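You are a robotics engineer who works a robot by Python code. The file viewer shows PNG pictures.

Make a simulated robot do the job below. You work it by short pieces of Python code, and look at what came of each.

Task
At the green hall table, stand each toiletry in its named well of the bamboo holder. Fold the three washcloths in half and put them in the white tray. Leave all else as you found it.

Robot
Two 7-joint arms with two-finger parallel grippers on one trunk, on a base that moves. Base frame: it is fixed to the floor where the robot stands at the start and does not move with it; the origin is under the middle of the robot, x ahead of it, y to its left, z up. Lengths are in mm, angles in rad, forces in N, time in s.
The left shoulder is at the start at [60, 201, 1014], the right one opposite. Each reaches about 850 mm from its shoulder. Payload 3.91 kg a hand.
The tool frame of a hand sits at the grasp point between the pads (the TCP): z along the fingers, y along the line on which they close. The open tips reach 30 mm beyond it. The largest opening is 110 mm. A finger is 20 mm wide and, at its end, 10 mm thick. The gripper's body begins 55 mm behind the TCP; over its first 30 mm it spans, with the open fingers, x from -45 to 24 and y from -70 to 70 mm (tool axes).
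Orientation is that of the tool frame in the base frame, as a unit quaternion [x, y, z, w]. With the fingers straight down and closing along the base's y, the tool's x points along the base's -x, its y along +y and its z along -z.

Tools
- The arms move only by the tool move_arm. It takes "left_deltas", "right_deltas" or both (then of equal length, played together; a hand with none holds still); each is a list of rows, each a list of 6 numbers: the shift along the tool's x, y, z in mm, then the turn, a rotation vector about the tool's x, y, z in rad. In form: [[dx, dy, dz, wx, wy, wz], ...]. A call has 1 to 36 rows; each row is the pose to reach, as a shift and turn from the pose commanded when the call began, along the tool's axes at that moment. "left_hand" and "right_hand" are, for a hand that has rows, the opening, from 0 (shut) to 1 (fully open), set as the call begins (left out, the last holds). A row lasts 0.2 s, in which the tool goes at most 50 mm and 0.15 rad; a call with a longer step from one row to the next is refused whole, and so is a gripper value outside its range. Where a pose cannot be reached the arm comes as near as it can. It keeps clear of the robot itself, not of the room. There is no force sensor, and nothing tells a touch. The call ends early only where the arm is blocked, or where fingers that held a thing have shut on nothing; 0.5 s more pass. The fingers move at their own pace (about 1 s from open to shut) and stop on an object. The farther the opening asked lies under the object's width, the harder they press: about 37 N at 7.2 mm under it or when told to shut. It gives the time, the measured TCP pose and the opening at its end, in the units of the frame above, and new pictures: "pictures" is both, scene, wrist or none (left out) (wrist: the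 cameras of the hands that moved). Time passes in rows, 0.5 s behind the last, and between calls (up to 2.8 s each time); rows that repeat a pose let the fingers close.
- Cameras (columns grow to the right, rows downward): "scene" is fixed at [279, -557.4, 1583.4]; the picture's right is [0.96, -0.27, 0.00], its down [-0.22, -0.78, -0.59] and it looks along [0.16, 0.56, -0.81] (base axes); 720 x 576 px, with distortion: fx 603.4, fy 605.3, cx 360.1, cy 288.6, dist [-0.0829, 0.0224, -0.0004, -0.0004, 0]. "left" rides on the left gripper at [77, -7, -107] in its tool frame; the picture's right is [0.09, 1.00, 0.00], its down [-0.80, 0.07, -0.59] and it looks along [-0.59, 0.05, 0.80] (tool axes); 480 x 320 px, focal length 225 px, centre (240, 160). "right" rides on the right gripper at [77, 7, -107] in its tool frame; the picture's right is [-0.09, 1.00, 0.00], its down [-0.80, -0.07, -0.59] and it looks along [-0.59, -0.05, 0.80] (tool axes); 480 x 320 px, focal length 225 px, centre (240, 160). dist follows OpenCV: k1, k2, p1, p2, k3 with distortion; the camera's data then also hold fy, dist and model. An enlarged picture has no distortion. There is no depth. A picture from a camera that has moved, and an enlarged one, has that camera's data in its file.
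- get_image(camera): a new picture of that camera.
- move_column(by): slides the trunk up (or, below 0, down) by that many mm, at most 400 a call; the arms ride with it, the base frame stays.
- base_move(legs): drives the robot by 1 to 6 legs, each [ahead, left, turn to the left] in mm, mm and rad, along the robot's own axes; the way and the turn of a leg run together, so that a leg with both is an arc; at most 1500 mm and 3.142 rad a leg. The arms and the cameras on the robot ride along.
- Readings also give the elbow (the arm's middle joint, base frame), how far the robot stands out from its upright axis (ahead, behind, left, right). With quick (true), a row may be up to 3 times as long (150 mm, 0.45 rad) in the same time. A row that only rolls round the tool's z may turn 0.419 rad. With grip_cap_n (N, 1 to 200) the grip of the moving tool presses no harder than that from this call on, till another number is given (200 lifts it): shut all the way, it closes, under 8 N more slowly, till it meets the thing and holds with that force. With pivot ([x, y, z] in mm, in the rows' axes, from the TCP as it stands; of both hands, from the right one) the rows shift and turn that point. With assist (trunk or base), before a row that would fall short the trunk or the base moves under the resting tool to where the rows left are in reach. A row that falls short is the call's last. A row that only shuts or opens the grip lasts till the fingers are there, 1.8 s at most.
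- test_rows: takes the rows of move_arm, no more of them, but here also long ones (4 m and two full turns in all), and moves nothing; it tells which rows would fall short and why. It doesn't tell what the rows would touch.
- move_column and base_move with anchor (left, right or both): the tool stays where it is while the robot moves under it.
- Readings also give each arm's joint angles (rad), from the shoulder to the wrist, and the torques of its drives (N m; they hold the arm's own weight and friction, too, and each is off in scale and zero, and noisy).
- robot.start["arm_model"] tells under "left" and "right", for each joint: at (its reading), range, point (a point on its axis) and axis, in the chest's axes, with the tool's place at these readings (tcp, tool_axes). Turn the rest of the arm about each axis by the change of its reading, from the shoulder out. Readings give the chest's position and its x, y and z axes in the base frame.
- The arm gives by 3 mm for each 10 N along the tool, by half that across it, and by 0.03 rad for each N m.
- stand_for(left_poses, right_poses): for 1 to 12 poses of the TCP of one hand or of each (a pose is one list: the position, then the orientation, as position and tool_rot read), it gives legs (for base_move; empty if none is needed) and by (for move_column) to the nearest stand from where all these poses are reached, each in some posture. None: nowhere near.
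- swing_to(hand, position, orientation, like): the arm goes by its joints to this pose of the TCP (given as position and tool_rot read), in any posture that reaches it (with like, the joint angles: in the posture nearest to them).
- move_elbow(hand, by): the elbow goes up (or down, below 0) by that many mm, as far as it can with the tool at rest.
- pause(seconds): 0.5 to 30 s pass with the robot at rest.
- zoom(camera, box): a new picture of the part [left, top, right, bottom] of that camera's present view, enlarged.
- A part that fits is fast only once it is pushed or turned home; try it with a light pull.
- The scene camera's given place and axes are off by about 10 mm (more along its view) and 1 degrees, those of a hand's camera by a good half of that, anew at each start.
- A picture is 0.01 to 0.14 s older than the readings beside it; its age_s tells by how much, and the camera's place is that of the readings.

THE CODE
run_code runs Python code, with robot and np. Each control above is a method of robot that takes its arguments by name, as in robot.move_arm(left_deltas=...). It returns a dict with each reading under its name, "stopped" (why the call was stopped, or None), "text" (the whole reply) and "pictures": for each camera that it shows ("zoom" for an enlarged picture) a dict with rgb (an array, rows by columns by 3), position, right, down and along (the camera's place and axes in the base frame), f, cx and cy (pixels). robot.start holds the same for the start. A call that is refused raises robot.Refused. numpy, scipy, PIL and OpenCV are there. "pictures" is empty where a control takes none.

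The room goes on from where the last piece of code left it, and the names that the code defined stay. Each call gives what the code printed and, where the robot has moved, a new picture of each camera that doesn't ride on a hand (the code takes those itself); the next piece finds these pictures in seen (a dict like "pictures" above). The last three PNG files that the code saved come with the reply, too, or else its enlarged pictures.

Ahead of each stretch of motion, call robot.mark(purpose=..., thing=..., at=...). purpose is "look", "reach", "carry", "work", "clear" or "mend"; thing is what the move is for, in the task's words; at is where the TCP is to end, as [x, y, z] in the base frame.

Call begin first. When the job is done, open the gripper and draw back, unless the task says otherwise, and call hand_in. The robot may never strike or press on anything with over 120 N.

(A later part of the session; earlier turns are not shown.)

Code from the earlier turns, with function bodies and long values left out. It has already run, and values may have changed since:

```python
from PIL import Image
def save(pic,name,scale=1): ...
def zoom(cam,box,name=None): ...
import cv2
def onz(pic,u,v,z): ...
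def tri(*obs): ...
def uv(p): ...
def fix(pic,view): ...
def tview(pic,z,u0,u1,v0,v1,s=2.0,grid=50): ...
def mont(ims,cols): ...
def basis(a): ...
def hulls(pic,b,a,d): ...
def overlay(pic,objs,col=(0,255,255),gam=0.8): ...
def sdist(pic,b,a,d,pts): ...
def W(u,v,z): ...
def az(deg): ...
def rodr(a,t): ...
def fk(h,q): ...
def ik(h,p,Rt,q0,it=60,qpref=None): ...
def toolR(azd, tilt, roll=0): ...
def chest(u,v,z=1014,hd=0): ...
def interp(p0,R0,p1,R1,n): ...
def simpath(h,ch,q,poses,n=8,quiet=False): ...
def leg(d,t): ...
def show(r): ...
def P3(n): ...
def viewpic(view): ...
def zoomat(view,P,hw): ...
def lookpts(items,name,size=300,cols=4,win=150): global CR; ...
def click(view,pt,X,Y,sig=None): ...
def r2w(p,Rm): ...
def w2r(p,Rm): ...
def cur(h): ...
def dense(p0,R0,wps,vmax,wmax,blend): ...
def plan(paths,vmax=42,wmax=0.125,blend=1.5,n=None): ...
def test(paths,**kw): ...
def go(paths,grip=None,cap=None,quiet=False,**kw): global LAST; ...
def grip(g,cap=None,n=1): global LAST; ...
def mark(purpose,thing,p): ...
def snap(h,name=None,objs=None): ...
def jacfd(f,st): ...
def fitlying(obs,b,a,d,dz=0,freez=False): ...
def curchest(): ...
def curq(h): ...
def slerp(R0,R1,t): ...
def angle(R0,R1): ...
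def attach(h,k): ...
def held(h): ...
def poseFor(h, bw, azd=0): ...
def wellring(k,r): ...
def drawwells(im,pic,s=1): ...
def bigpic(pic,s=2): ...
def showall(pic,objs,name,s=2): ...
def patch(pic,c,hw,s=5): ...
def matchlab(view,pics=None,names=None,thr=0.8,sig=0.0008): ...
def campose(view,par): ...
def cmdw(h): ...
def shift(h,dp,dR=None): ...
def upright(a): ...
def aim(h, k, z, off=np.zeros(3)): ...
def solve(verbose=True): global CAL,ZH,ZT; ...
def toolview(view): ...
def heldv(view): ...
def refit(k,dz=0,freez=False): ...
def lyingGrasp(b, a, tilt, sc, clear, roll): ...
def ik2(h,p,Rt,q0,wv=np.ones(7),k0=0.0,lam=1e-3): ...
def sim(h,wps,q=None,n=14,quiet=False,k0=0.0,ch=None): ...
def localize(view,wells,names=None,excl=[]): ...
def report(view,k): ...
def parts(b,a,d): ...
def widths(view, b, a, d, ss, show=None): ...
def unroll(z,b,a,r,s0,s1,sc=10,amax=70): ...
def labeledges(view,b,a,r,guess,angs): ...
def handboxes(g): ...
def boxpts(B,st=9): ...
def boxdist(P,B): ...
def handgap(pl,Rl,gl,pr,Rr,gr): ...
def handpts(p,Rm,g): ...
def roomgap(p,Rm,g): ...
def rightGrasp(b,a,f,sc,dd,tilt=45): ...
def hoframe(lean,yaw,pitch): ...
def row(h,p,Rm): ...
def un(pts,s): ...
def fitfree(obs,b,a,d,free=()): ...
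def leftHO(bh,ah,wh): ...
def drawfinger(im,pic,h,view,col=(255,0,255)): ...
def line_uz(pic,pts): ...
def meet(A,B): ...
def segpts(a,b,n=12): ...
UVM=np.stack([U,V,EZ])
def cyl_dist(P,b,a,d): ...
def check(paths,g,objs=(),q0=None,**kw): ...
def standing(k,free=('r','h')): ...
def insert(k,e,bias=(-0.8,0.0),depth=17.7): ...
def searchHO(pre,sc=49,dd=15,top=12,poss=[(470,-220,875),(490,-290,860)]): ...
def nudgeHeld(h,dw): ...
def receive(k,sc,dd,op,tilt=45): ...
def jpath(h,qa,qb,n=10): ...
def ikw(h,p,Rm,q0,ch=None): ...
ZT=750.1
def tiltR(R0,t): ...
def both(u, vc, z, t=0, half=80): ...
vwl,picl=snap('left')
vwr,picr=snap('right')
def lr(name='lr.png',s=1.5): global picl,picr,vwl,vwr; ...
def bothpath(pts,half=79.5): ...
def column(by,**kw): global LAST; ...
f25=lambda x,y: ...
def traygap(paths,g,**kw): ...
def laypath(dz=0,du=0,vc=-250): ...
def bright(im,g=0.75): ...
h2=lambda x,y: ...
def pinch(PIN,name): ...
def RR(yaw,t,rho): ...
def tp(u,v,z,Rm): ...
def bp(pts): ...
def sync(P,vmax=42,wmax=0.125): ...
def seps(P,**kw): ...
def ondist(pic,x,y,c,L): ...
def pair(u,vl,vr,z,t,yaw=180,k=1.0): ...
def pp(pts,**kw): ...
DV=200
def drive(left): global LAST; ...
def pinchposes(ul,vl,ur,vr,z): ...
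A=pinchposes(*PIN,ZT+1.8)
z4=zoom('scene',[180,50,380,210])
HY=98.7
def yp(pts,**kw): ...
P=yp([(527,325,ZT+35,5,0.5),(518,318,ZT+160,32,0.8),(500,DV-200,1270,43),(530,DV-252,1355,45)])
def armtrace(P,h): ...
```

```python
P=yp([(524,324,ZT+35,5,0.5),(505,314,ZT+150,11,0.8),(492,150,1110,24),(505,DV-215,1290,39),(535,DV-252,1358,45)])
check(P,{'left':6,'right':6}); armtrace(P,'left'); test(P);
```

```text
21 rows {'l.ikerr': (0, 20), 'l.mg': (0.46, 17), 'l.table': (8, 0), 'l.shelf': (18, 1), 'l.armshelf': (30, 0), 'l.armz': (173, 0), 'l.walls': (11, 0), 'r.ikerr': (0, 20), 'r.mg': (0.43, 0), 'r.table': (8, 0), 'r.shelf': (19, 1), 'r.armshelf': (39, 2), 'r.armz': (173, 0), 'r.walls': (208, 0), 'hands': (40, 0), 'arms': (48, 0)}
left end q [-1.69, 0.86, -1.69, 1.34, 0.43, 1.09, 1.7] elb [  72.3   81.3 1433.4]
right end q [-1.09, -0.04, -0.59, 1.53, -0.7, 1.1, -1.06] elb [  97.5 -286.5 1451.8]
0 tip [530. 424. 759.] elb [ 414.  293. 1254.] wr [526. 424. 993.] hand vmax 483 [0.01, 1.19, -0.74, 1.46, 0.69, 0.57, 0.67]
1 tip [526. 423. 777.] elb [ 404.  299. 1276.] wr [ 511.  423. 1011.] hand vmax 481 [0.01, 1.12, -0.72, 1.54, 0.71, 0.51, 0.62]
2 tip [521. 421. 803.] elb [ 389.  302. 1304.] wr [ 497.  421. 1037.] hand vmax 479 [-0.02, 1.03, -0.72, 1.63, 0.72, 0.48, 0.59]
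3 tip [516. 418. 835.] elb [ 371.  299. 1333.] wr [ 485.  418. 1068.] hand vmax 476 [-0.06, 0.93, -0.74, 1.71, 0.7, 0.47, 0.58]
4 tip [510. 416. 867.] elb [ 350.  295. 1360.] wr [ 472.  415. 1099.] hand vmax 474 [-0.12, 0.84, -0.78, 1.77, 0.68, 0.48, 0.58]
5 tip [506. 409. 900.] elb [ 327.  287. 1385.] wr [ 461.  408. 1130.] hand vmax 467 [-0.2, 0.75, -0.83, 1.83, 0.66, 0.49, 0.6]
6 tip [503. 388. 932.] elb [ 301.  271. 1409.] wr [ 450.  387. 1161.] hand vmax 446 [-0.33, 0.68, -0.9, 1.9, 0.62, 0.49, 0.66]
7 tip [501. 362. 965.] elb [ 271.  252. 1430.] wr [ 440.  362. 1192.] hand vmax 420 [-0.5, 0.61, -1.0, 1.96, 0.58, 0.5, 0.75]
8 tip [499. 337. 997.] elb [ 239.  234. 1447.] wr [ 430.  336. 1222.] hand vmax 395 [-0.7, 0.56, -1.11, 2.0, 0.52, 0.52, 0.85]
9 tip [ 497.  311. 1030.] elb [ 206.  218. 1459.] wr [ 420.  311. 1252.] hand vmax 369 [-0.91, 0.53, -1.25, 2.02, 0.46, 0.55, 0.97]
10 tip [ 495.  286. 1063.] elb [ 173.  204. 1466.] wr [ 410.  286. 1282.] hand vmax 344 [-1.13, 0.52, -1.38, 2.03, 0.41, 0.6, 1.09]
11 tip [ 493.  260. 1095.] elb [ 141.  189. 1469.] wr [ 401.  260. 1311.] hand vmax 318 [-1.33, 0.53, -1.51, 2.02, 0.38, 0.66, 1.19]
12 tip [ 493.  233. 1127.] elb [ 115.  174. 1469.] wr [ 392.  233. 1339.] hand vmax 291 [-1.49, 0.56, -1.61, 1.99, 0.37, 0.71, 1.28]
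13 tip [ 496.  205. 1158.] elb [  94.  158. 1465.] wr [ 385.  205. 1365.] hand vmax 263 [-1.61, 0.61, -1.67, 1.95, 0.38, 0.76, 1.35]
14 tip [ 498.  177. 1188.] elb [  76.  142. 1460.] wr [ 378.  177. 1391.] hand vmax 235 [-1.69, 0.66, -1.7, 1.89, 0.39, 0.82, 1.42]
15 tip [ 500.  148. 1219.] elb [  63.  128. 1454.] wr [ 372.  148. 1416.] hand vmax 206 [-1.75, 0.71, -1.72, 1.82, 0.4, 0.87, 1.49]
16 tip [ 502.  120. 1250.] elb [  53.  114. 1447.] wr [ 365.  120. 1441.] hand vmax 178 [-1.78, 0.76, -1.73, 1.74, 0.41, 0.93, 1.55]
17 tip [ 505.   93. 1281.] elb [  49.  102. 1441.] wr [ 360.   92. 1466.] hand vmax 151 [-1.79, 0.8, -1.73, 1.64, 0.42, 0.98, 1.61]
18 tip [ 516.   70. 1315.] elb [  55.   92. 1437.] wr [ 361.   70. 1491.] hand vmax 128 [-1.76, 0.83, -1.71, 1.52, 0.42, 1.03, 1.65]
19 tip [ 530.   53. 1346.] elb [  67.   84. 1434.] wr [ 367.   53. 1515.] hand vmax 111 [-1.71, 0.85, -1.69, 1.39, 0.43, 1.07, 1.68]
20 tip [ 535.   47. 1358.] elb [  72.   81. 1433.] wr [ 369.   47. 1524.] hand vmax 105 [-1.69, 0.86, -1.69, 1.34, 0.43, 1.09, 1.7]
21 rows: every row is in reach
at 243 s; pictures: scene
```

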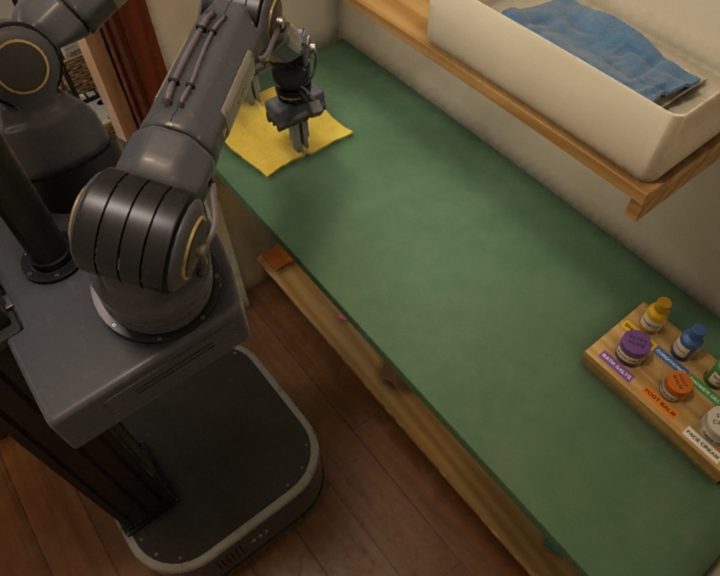

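```python
P=yp([(524,324,ZT+35,5,0.5),(505,314,ZT+150,11,0.8),(492,175,1110,24),(505,DV-170,1290,38),(535,DV-205,1356,44)])
check(P,{'left':6,'right':6})
mark('carry','yellow washcloth',P['right'][-1][0])
go(P,cap=16)
lr()
```

```text
20 rows {'l.ikerr': (0, 19), 'l.mg': (0.46, 16), 'l.table': (8, 0), 'l.shelf': (18, 1), 'l.armshelf': (30, 0), 'l.armz': (174, 0), 'l.walls': (11, 0), 'r.ikerr': (0, 19), 'r.mg': (0.44, 0), 'r.table': (8, 0), 'r.shelf': (19, 1), 'r.armshelf': (39, 2), 'r.armz': (174, 0), 'r.walls': (208, 0), 'hands': (40, 0), 'arms': (48, 0)}
left end q [-1.7, 0.78, -1.74, 1.41, 0.41, 1.06, 1.61] elb [  70.5  104.  1444.7]
right end q [-1.13, 0.05, -0.56, 1.51, -0.68, 1.12, -0.98] elb [ 110.4 -261.4 1460.8]
left 20 rows; at [ 514.6   93.2 1378.4] err [ 0.4 -0.5  0.8] ang 0.007 grip 4.6 q [-1.71, 0.7, -1.64, 1.4, 0.27, 1.04, 1.7] elb [  69.3  126.2 1456. ] chestz 1138.4
right 20 rows; at [ 514.7 -104.4 1377.3] err [ 0.5 -0.7 -0.3] ang 0.007 grip 4.8 q [-1.09, 0.05, -0.52, 1.5, -0.68, 1.13, -0.98] elb [ 109.9 -264.4 1461. ] chestz 1138.4
at 248 s; pictures: scene, lr.png
```

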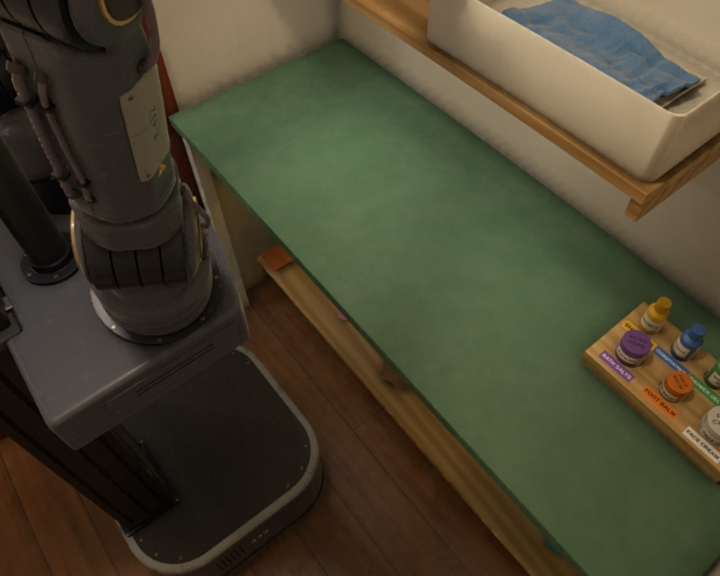

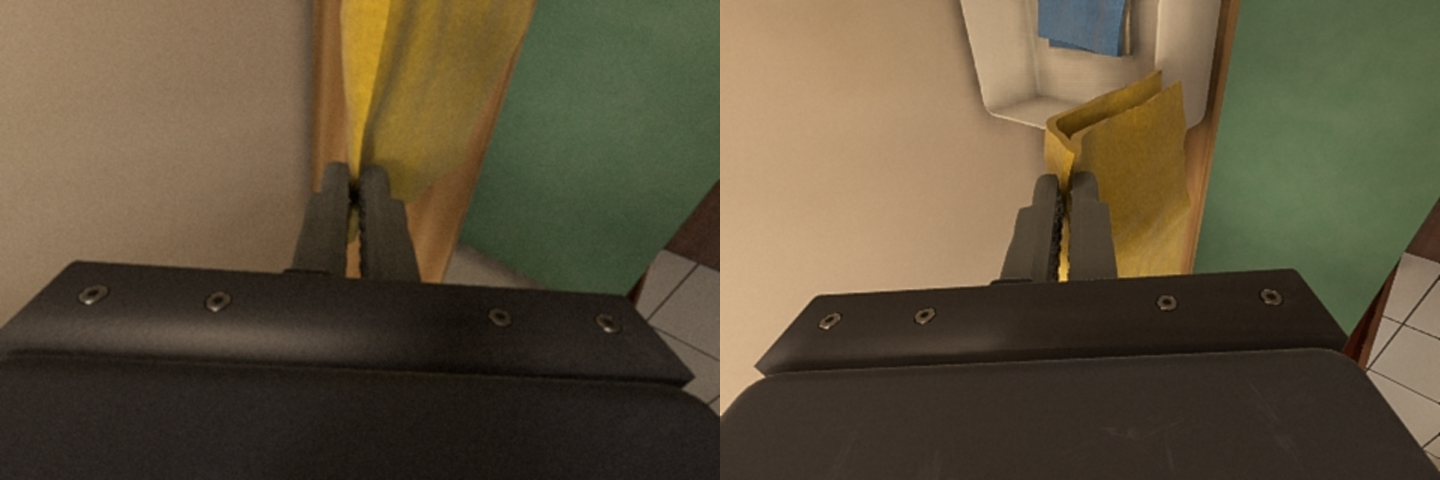

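```python
mark('carry','yellow washcloth',W(514,-304,1377))
r=drive(-DV)
lr()
z3=zoom('right',[120,0,400,187]); z5=zoom('left',[170,20,410,180])
Image.fromarray(bright(mont([bigpic(z5,1.5)['rgb'],bigpic(z3,1.5)['rgb']],2),0.7)).save('z1.png')
Image.fromarray(mont([tview(picl,1217,560,860,-240,0,2,50),tview(picr,1217,560,860,-480,-240,2,50)],2)).save('t.png')
```

```text
None [101.0, -140.2, 0.389] [array([ 514.5, -113.8, 1377.5]), array([ 515. , -311.8, 1377.1])] 4.6 4.8
at 250 s; pictures: scene, lr.png, z1.png, t.png
```

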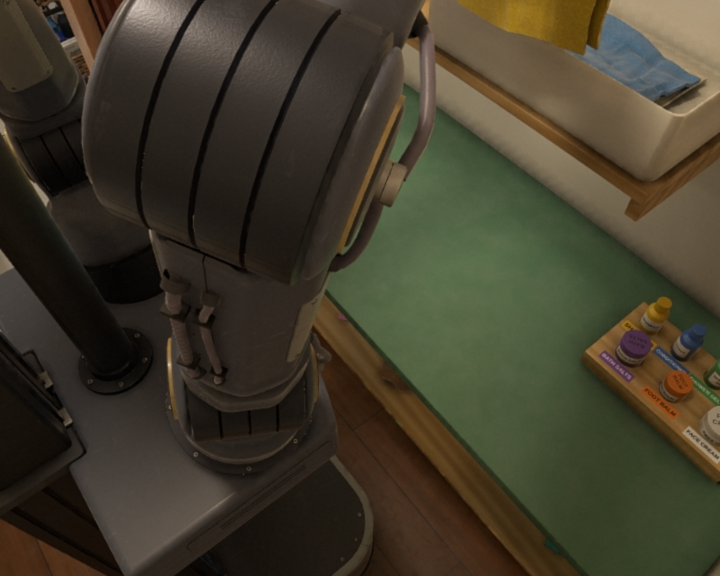

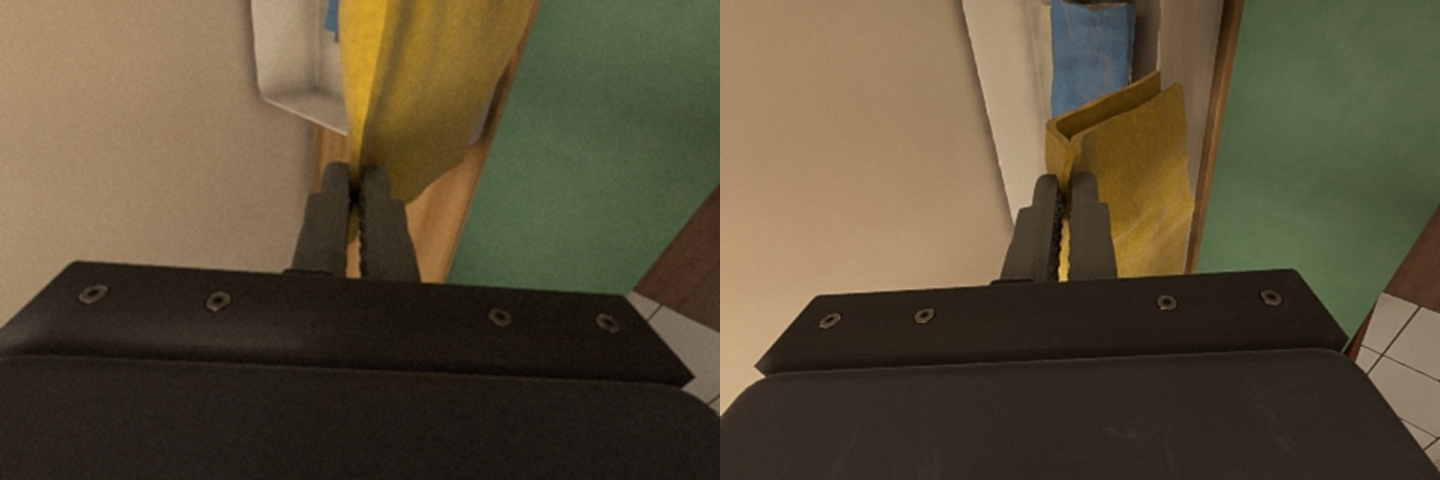

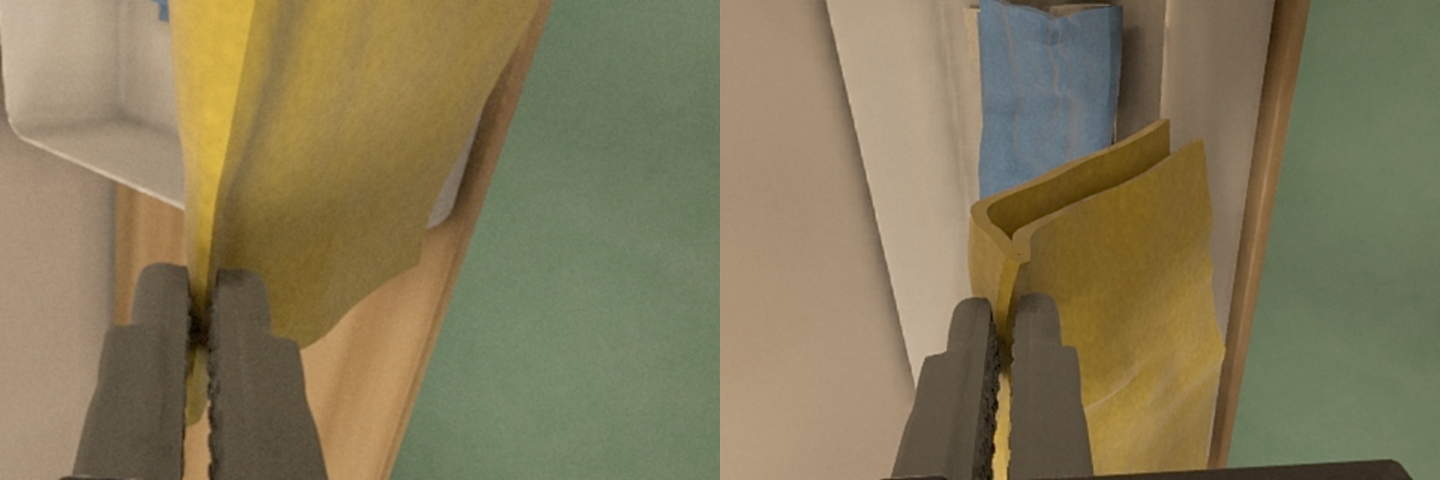

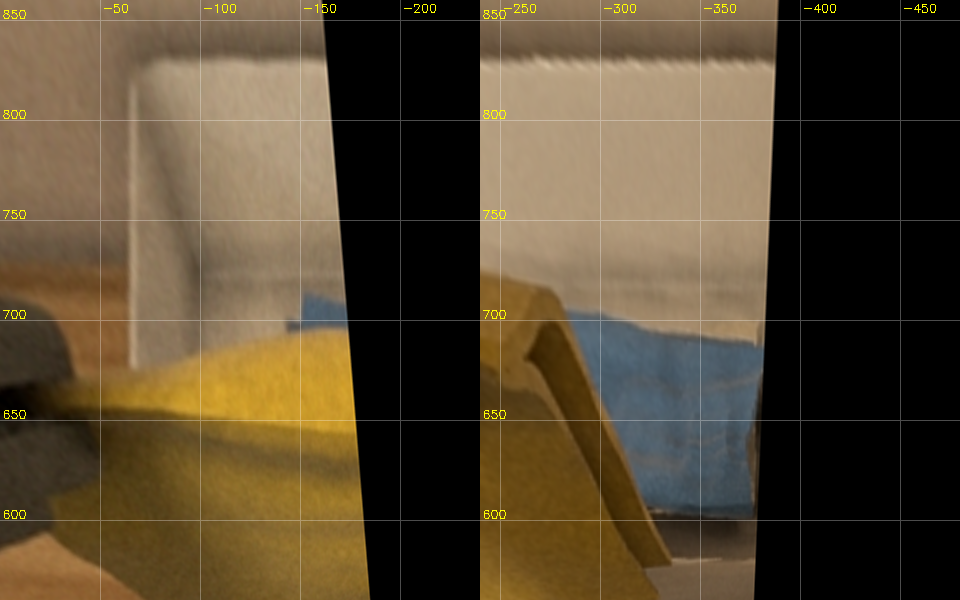

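```python
z4=zoom('scene',[430,0,650,110]); save(z4,'z2.png'); print(z4['rgb'].shape)
z3f=fix(z3,vwr); z5f=fix(z5,vwl); Sn=fix(seen['scene'],'S')
tR=cur('right')[0]+30*cur('right')[1][:,2]; tL=cur('left')[0]+30*cur('left')[1][:,2]; print(uv(tR),uv(tL))
p,e=tri((z3f,(1203-720)/1.5,140/1.5),(Sn,585,53)); print('front R',uv(p),e)
p,e=tri((z3f,(1167-720)/1.5,120/1.5),(Sn,598,49)); print('back R',uv(p),e)
for L in (100,110): print('front L',uv(ondist(z5f,420/1.5,263/1.5,tL,L)))
p,e=tri((z3f,(980-720)/1.5,1/1.5),(Sn,698,81)); print('blue corner',uv(p),e)
print(uv(onz(z5f,160/1.5,3/1.5,1150)),uv(onz(z5f,159/1.5,20/1.5,1140)))
```

```text
(579, 720, 3)
[ 535.7 -311.7 1355.4] [ 535.2 -113.7 1355.9]
front R [ 537.4 -340.  1256.8] [0.9, 0.9]
back R [ 550.7 -345.4 1258.7] [0.6, 0.6]
front L [ 531.2 -100.4 1256.8]
front L [ 535.3  -96.5 1247.2]
blue corner [ 759.9 -379.2 1149.5] [0.0, 0.0]
[ 769.3 -141.7 1150. ] [ 780.1 -131.8 1140. ]
at 250 s; pictures: z2.png
```

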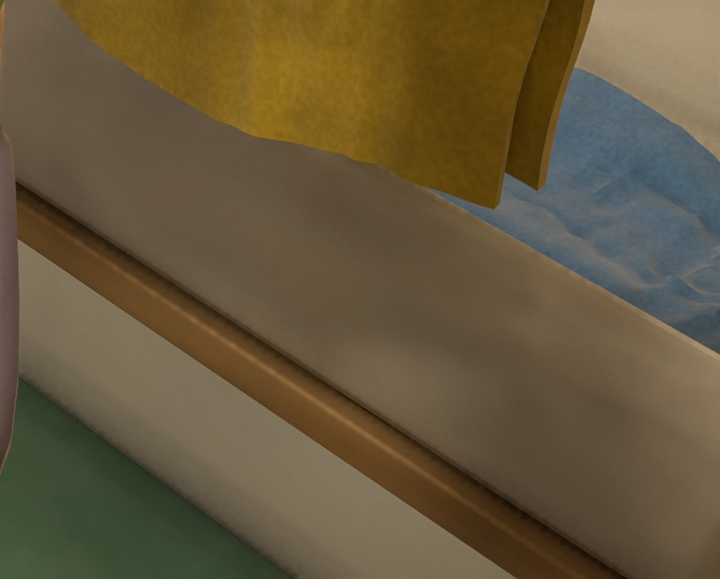

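```python
VC=-246
P=yp([(670,-240,1356,45),(772,VC,1292,46,0.8),(783,VC,1256,43,0.4),(762,VC,1228,37,0.45),(724,VC,1194,27,0.5),(684,VC,1164,17,0.45)])
check(P,{'left':6,'right':6}); traygap(P,6); r=test(P)
```

```text
19 rows {'l.ikerr': (0, 18), 'l.mg': (0.53, 9), 'l.table': (410, 18), 'l.shelf': (37, 18), 'l.armshelf': (203, 18), 'l.armz': (319, 18), 'l.walls': (45, 9), 'r.ikerr': (0, 18), 'r.mg': (0.79, 9), 'r.table': (410, 18), 'r.shelf': (37, 18), 'r.armshelf': (208, 18), 'r.armz': (318, 0), 'r.walls': (45, 9), 'hands': (40, 0), 'arms': (67, 1)}
left end q [-0.81, 1.09, -1.11, 0.77, 0.54, 1.37, 1.68] elb [ 306.4 -114.8 1359.3]
right end q [-0.43, 0.72, -0.47, 0.99, -0.07, 1.21, -1.5] elb [ 304.8 -366.  1408.5]
tray gaps [133, 127, 130, 136, 126, 111, 98, 86, 71, 57, 51, 49, 43, 38, 34, 31, 27, 18, 15]
19 rows: every row is in reach
at 250 s; pictures: scene
```

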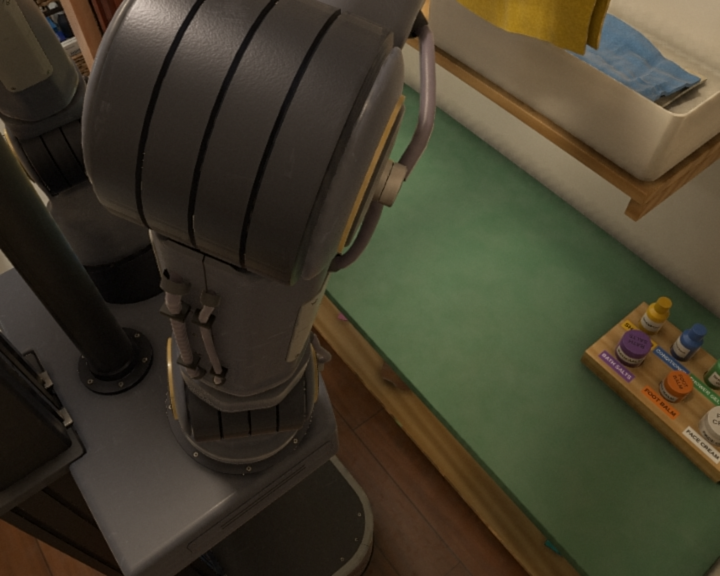

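```python
mark('carry','yellow washcloth',P['right'][-1][0])
go(P)
lr()
z3=zoom('right',[60,40,300,200]); z4=zoom('scene',[520,0,720,160]); z5=zoom('left',[40,20,300,193])
Image.fromarray(bright(mont([bigpic(z5,1.5)['rgb'],bigpic(z3,1.5)['rgb']],2),0.6)).save('z1.png'); Image.fromarray(bright(z4['rgb'],0.7)).save('z2.png')
```

```text
left 19 rows; at [ 675.2 -148.4 1193.2] err [ 0.  -1.1  0.5] ang 0.009 grip 4.4 q [-0.82, 1.09, -1.1, 0.78, 0.53, 1.38, 1.68] elb [ 303.2 -117.1 1361. ] chestz 1138.4
right 19 rows; at [ 674.8 -344.8 1191.6] err [-0.4 -0.1 -1.1] ang 0.008 grip 4.8 q [-0.41, 0.7, -0.43, 1.01, -0.1, 1.21, -1.49] elb [ 300.8 -373.9 1411. ] chestz 1138.4
at 256 s; pictures: scene, lr.png, z1.png, z2.png
```

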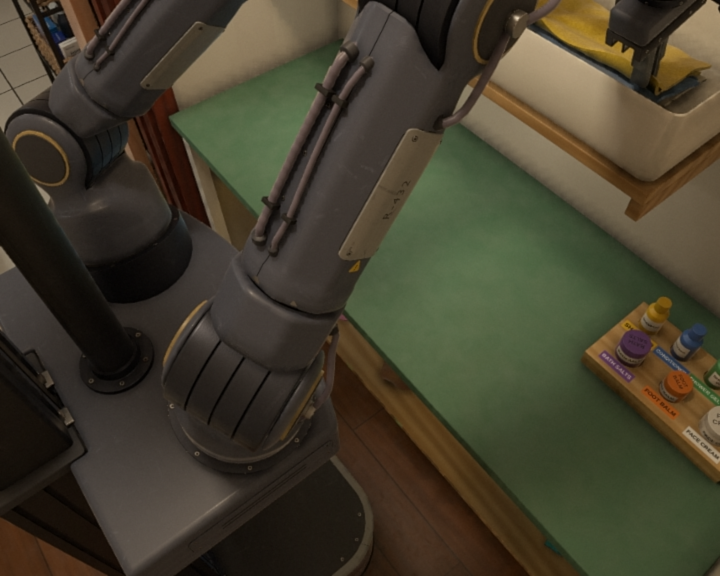

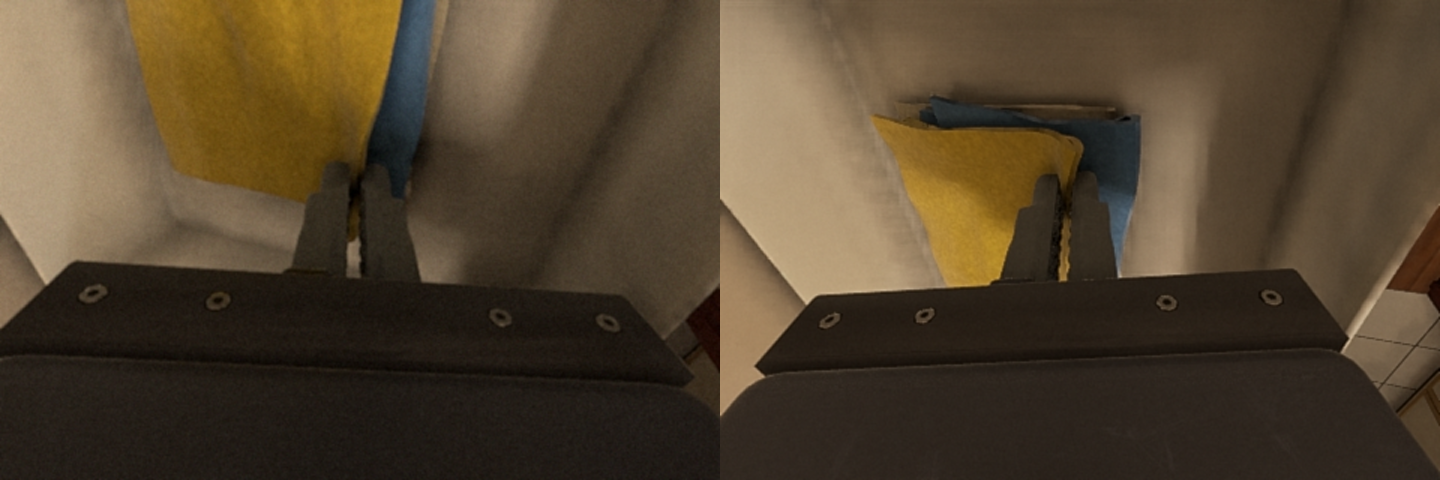

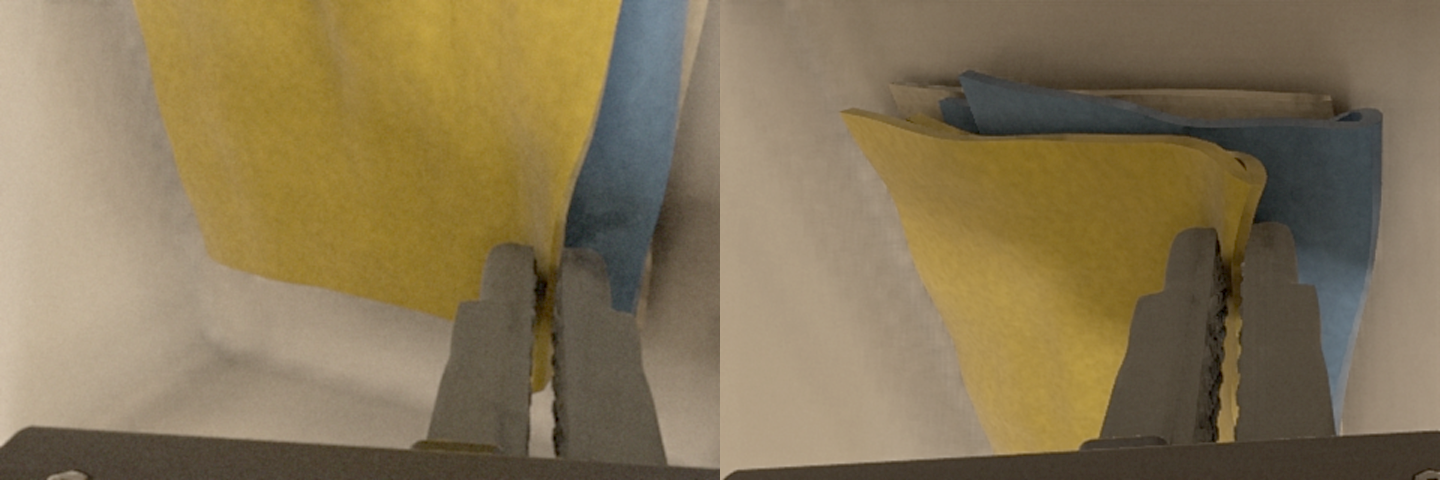

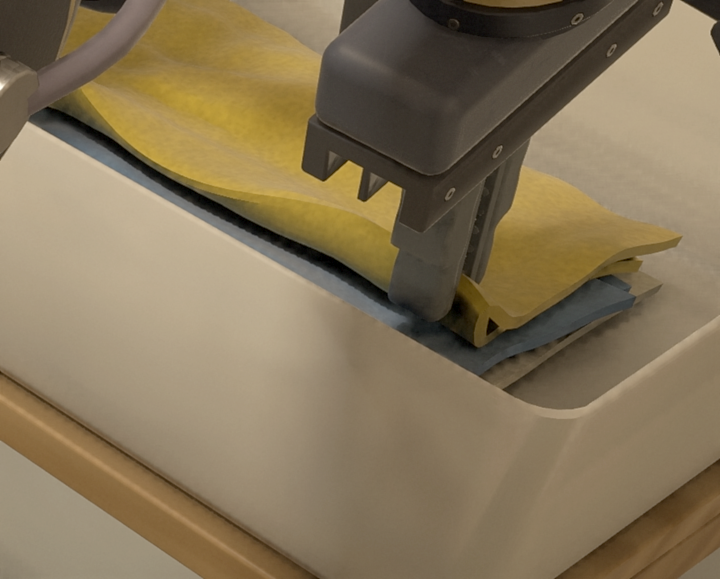

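```python
mark('clear','yellow washcloth',cur('right')[0])
grip({'left':36,'right':36})
lr()
z3=zoom('right',[80,40,300,187]); z4=zoom('scene',[600,20,720,116]); z5=zoom('left',[40,0,300,173])
Image.fromarray(bright(mont([bigpic(z5,1.5)['rgb'],bigpic(z3,1.5)['rgb']],2),0.6)).save('z1.png'); Image.fromarray(bright(z4['rgb'],0.6)).save('z2.png')
Image.fromarray(bright(mont([tview(picl,1158,630,830,-240,-90,4,20),tview(picr,1152,630,830,-420,-270,4,20)],2),0.6)).save('t.png')
```

```text
left grip 35.6 at [ 675.1 -147.9 1192.6] stopped None
right grip 35.8 at [ 675.4 -344.9 1191.7] stopped None
at 257 s; pictures: scene, z1.png, z2.png, t.png
```

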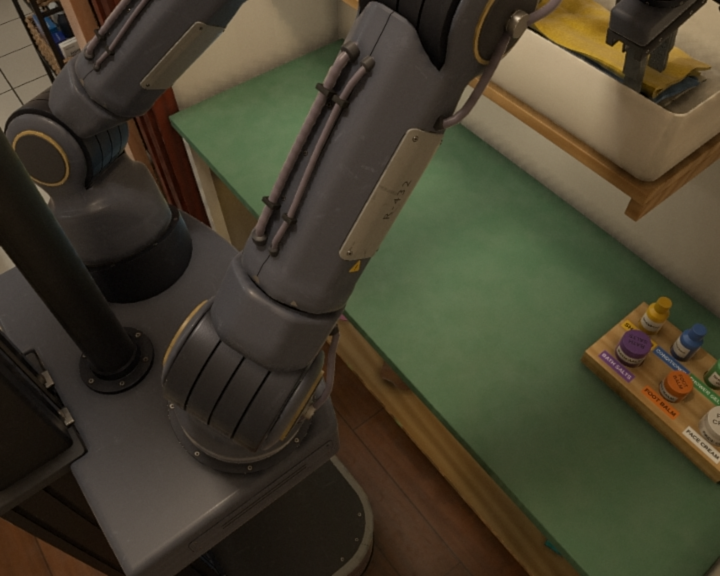

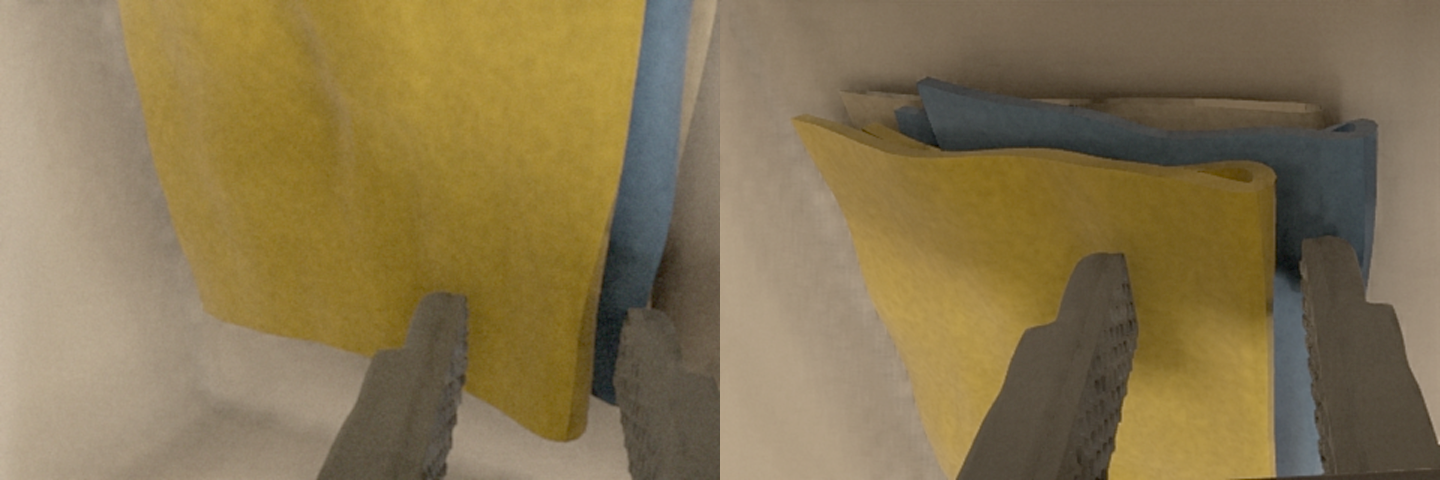

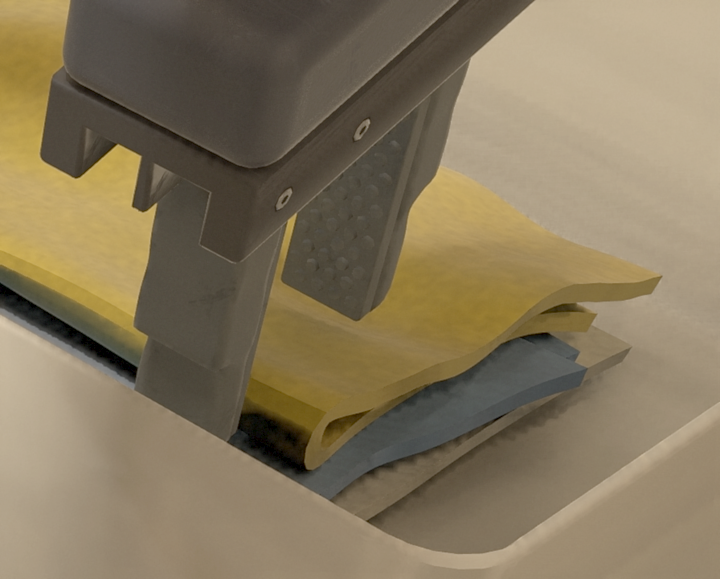

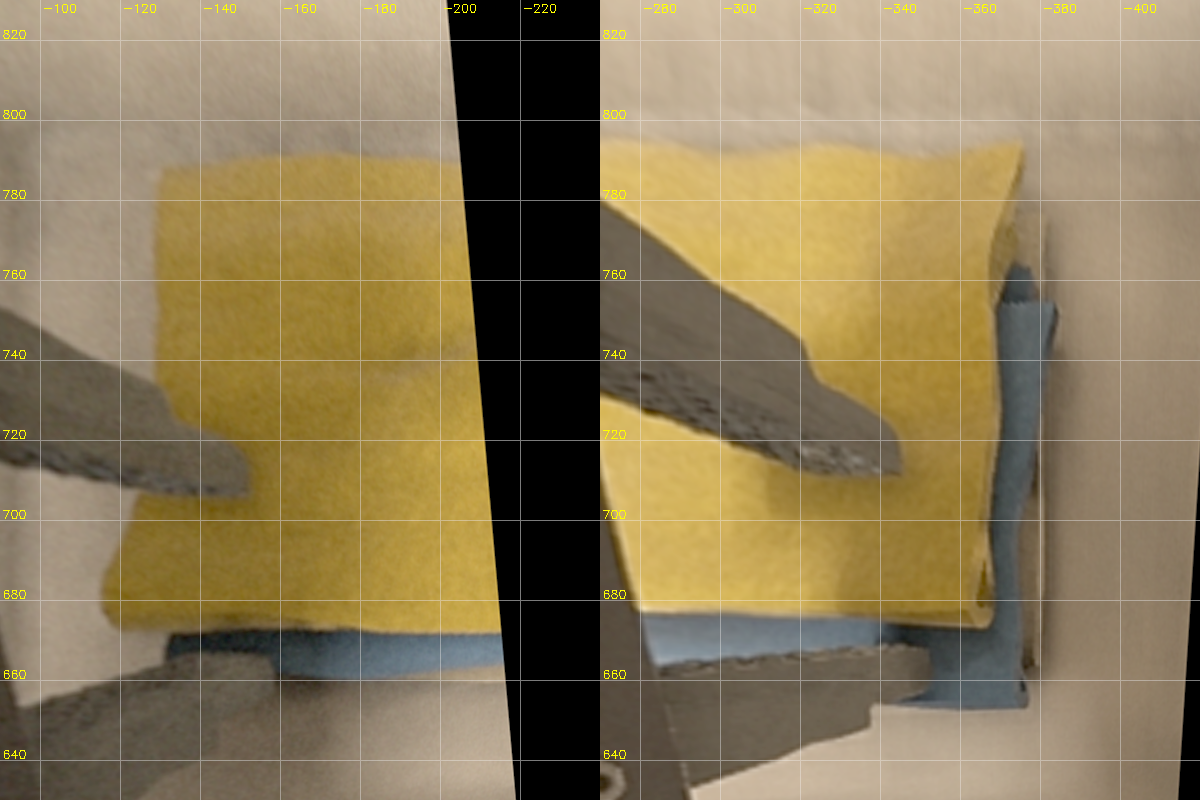

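```python
P=yp([(678,VC,1204,18,0.6),(650,VC,1275,25),(600,VC,1310,32)])
check(P,{'left':36,'right':36}); traygap(P,36)
mark('clear','yellow washcloth',P['right'][-1][0])
go(P)
lr()
z4=zoom('scene',[490,0,720,150]); Image.fromarray(bright(z4['rgb'],0.7)).save('z2.png')
Image.fromarray(bright(mont([tview(picl,1158,570,850,-300,-60,2.5,20),tview(picr,1152,570,850,-450,-210,2.5,20)],2),0.7)).save('t.png')
```

```text
7 rows {'l.ikerr': (0, 6), 'l.mg': (0.58, 2), 'l.table': (413, 0), 'l.shelf': (40, 0), 'l.armshelf': (210, 0), 'l.armz': (319, 6), 'l.walls': (120, 0), 'r.ikerr': (0, 6), 'r.mg': (0.73, 2), 'r.table': (413, 0), 'r.shelf': (40, 0), 'r.armshelf': (215, 0), 'r.armz': (318, 0), 'r.walls': (120, 0), 'hands': (40, 0), 'arms': (67, 0)}
left end q [-1.27, 0.81, -1.32, 1.08, 0.36, 1.25, 1.72] elb [ 175.1 -103.5 1437.2]
right end q [-0.74, 0.29, -0.51, 1.26, -0.34, 1.17, -1.32] elb [ 174.9 -415.6 1464.9]
tray gaps [19, 36, 42, 49, 56, 70, 76]
left 7 rows; at [ 584.7 -147.6 1336. ] err [ 0.6 -0.3  0.6] ang 0.013 grip 35.6 q [-1.26, 0.82, -1.32, 1.06, 0.37, 1.27, 1.71] elb [ 174.8 -106.2 1437. ] chestz 1138.4
right 7 rows; at [ 585.3 -345.3 1334.5] err [ 1.2 -0.6 -0.9] ang 0.008 grip 35.8 q [-0.71, 0.29, -0.47, 1.25, -0.34, 1.18, -1.32] elb [ 174.4 -419.9 1465. ] chestz 1138.4
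at 259 s; pictures: scene, lr.png, z2.png, t.png
```

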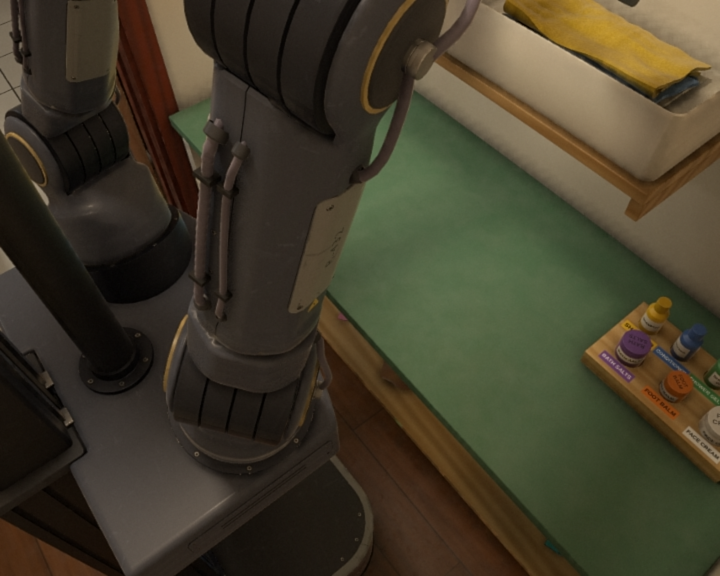

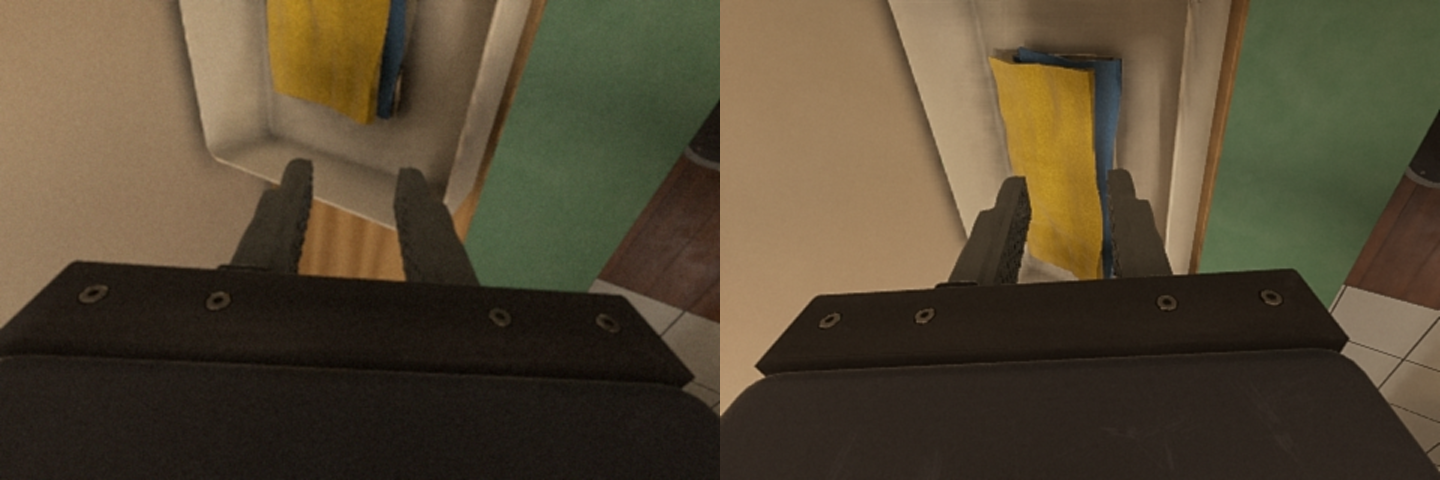

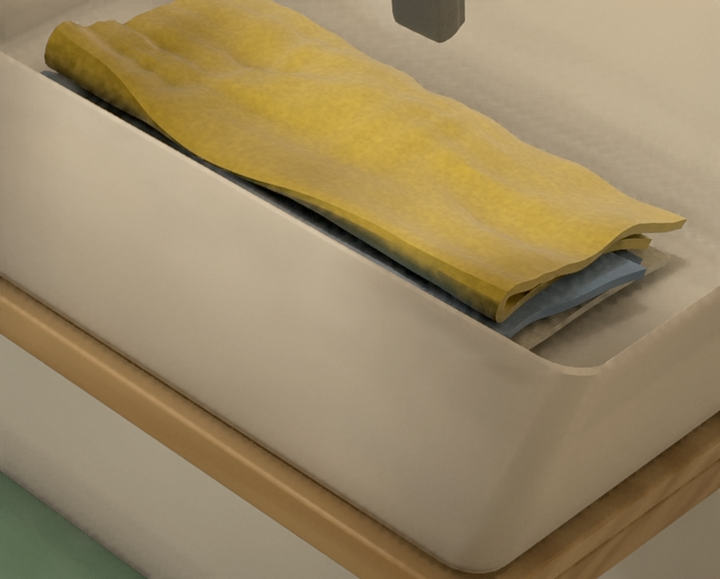

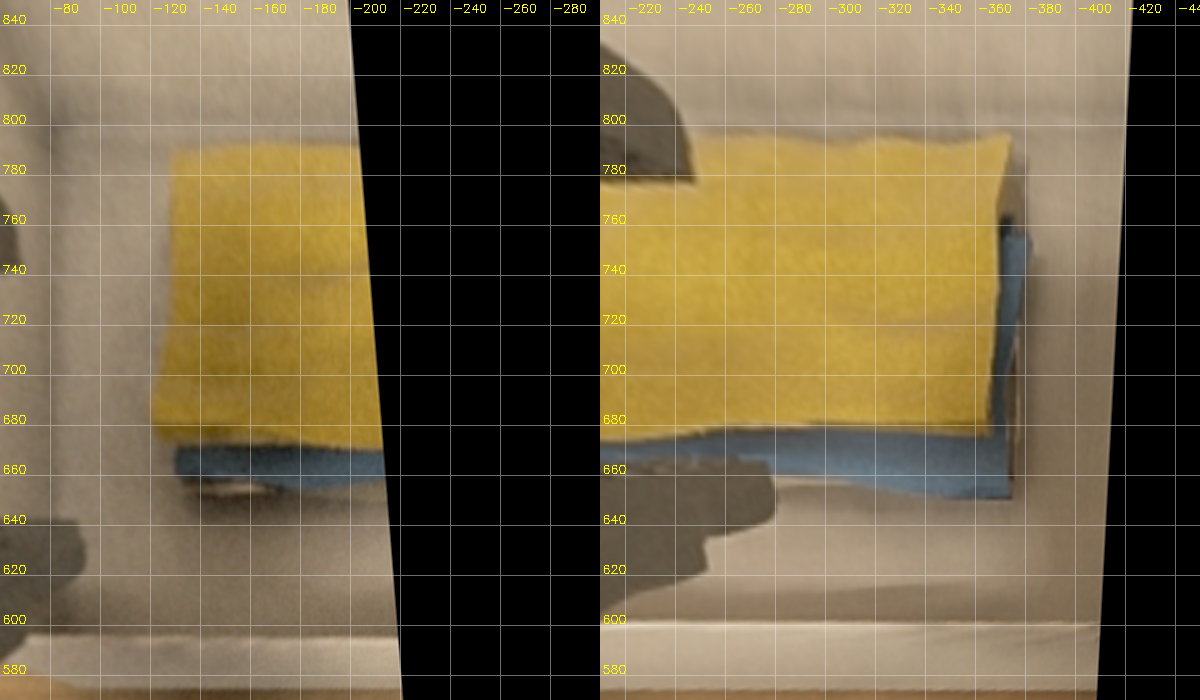

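```python
z5=zoom('left',[160,10,300,103]); z4=zoom('scene',[490,0,600,70]); zh_=zoom('scene',[570,280,720,490])
Image.fromarray(cv2.resize(bright(z5['rgb'],0.55),None,fx=2,fy=2,interpolation=cv2.INTER_CUBIC)).save('z1.png'); Image.fromarray(bright(z4['rgb'],0.6)).save('z2.png'); Image.fromarray(bright(zh_['rgb'],0.8)).save('z3.png')
```

```text
at 259 s; pictures: z1.png, z2.png, z3.png
```

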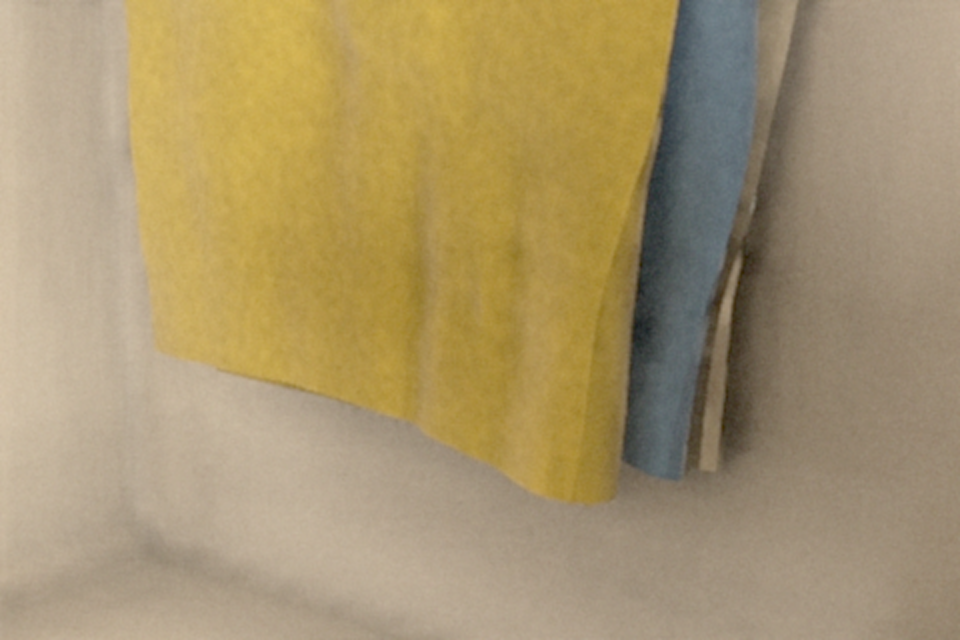

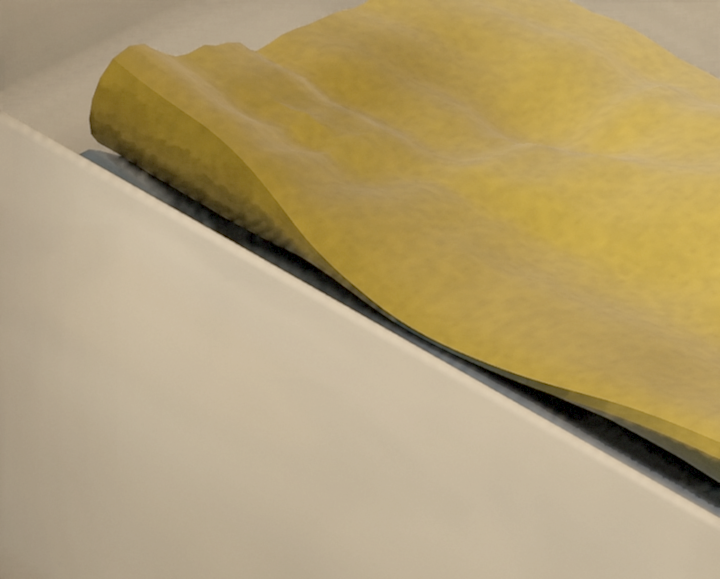

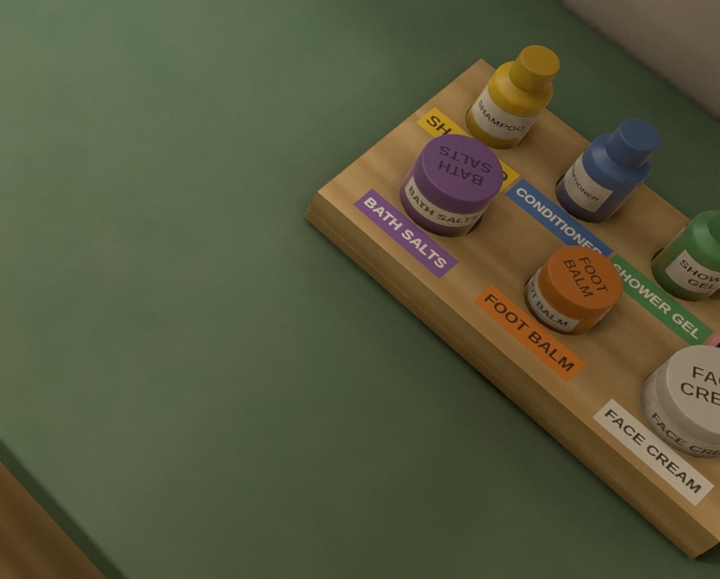

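```python
P=yp([(490,-225,1295,32)])
check(P,{'left':110,'right':110}); traygap(P,110); r=test(P)
if 'every row is in reach' in r['text']:
    mark('clear','white tray',P['right'][-1][0])
    go(P,grip={'left':110,'right':110})
    lr()
```

```text
5 rows {'l.ikerr': (0, 4), 'l.mg': (0.49, 4), 'l.table': (510, 4), 'l.shelf': (158, 0), 'l.armshelf': (344, 0), 'l.armz': (319, 4), 'l.walls': (190, 0), 'r.ikerr': (0, 4), 'r.mg': (0.78, 4), 'r.table': (510, 4), 'r.shelf': (158, 0), 'r.armshelf': (344, 0), 'r.armz': (318, 0), 'r.walls': (190, 0), 'hands': (40, 0), 'arms': (67, 0)}
left end q [-1.76, 0.68, -1.57, 1.51, 0.23, 1.14, 1.78] elb [  61.1  -68.5 1457.5]
right end q [-0.96, -0.01, -0.41, 1.64, -0.6, 1.22, -0.99] elb [ 101.2 -484.7 1454.9]
tray gaps [69, 84, 109, 111, 113]
5 rows: every row is in reach
left 5 rows; at [ 474.3 -126.2 1321.6] err [0.2 0.1 1.2] ang 0.009 grip 109.8 q [-1.76, 0.68, -1.59, 1.51, 0.25, 1.15, 1.75] elb [  60.1  -72.8 1457. ] chestz 1138.5
right 5 rows; at [ 474.3 -324.5 1320.4] err [ 0.2 -0.8 -0. ] ang 0.003 grip 110.0 q [-0.93, -0.01, -0.38, 1.64, -0.6, 1.23, -1.0] elb [  99.  -486.5 1455. ] chestz 1138.5
at 261 s; pictures: scene, lr.png
```

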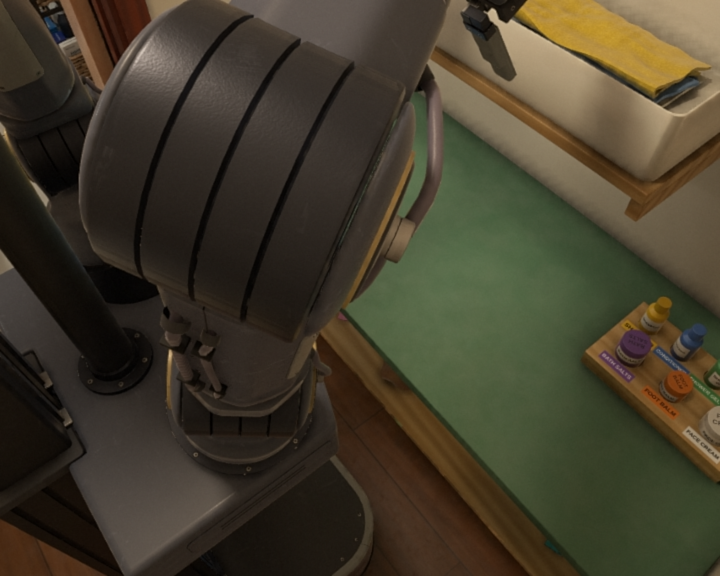

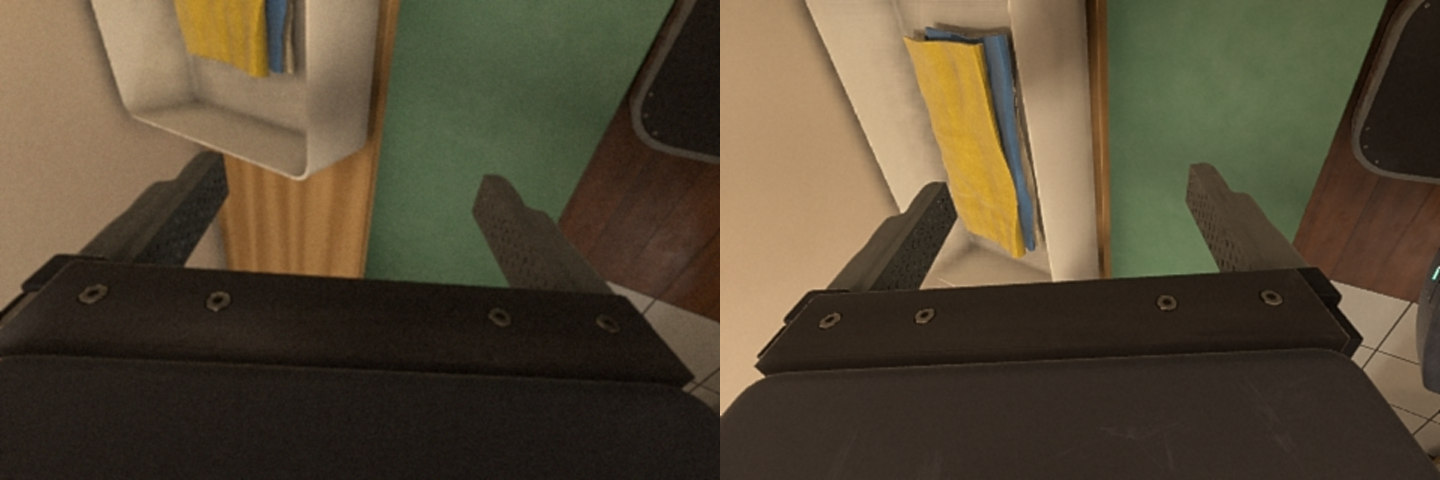

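```python
z3=zoom('right',[100,5,240,98]); z6=zoom('right',[120,85,260,178]); z5=zoom('left',[105,0,225,80])
Image.fromarray(bright(mont([bigpic(z3,1.5)['rgb'],bigpic(z6,1.5)['rgb'],bigpic(z5,1.5)['rgb']],2),0.6)).save('z1.png')
```

```text
at 261 s; pictures: z1.png
```

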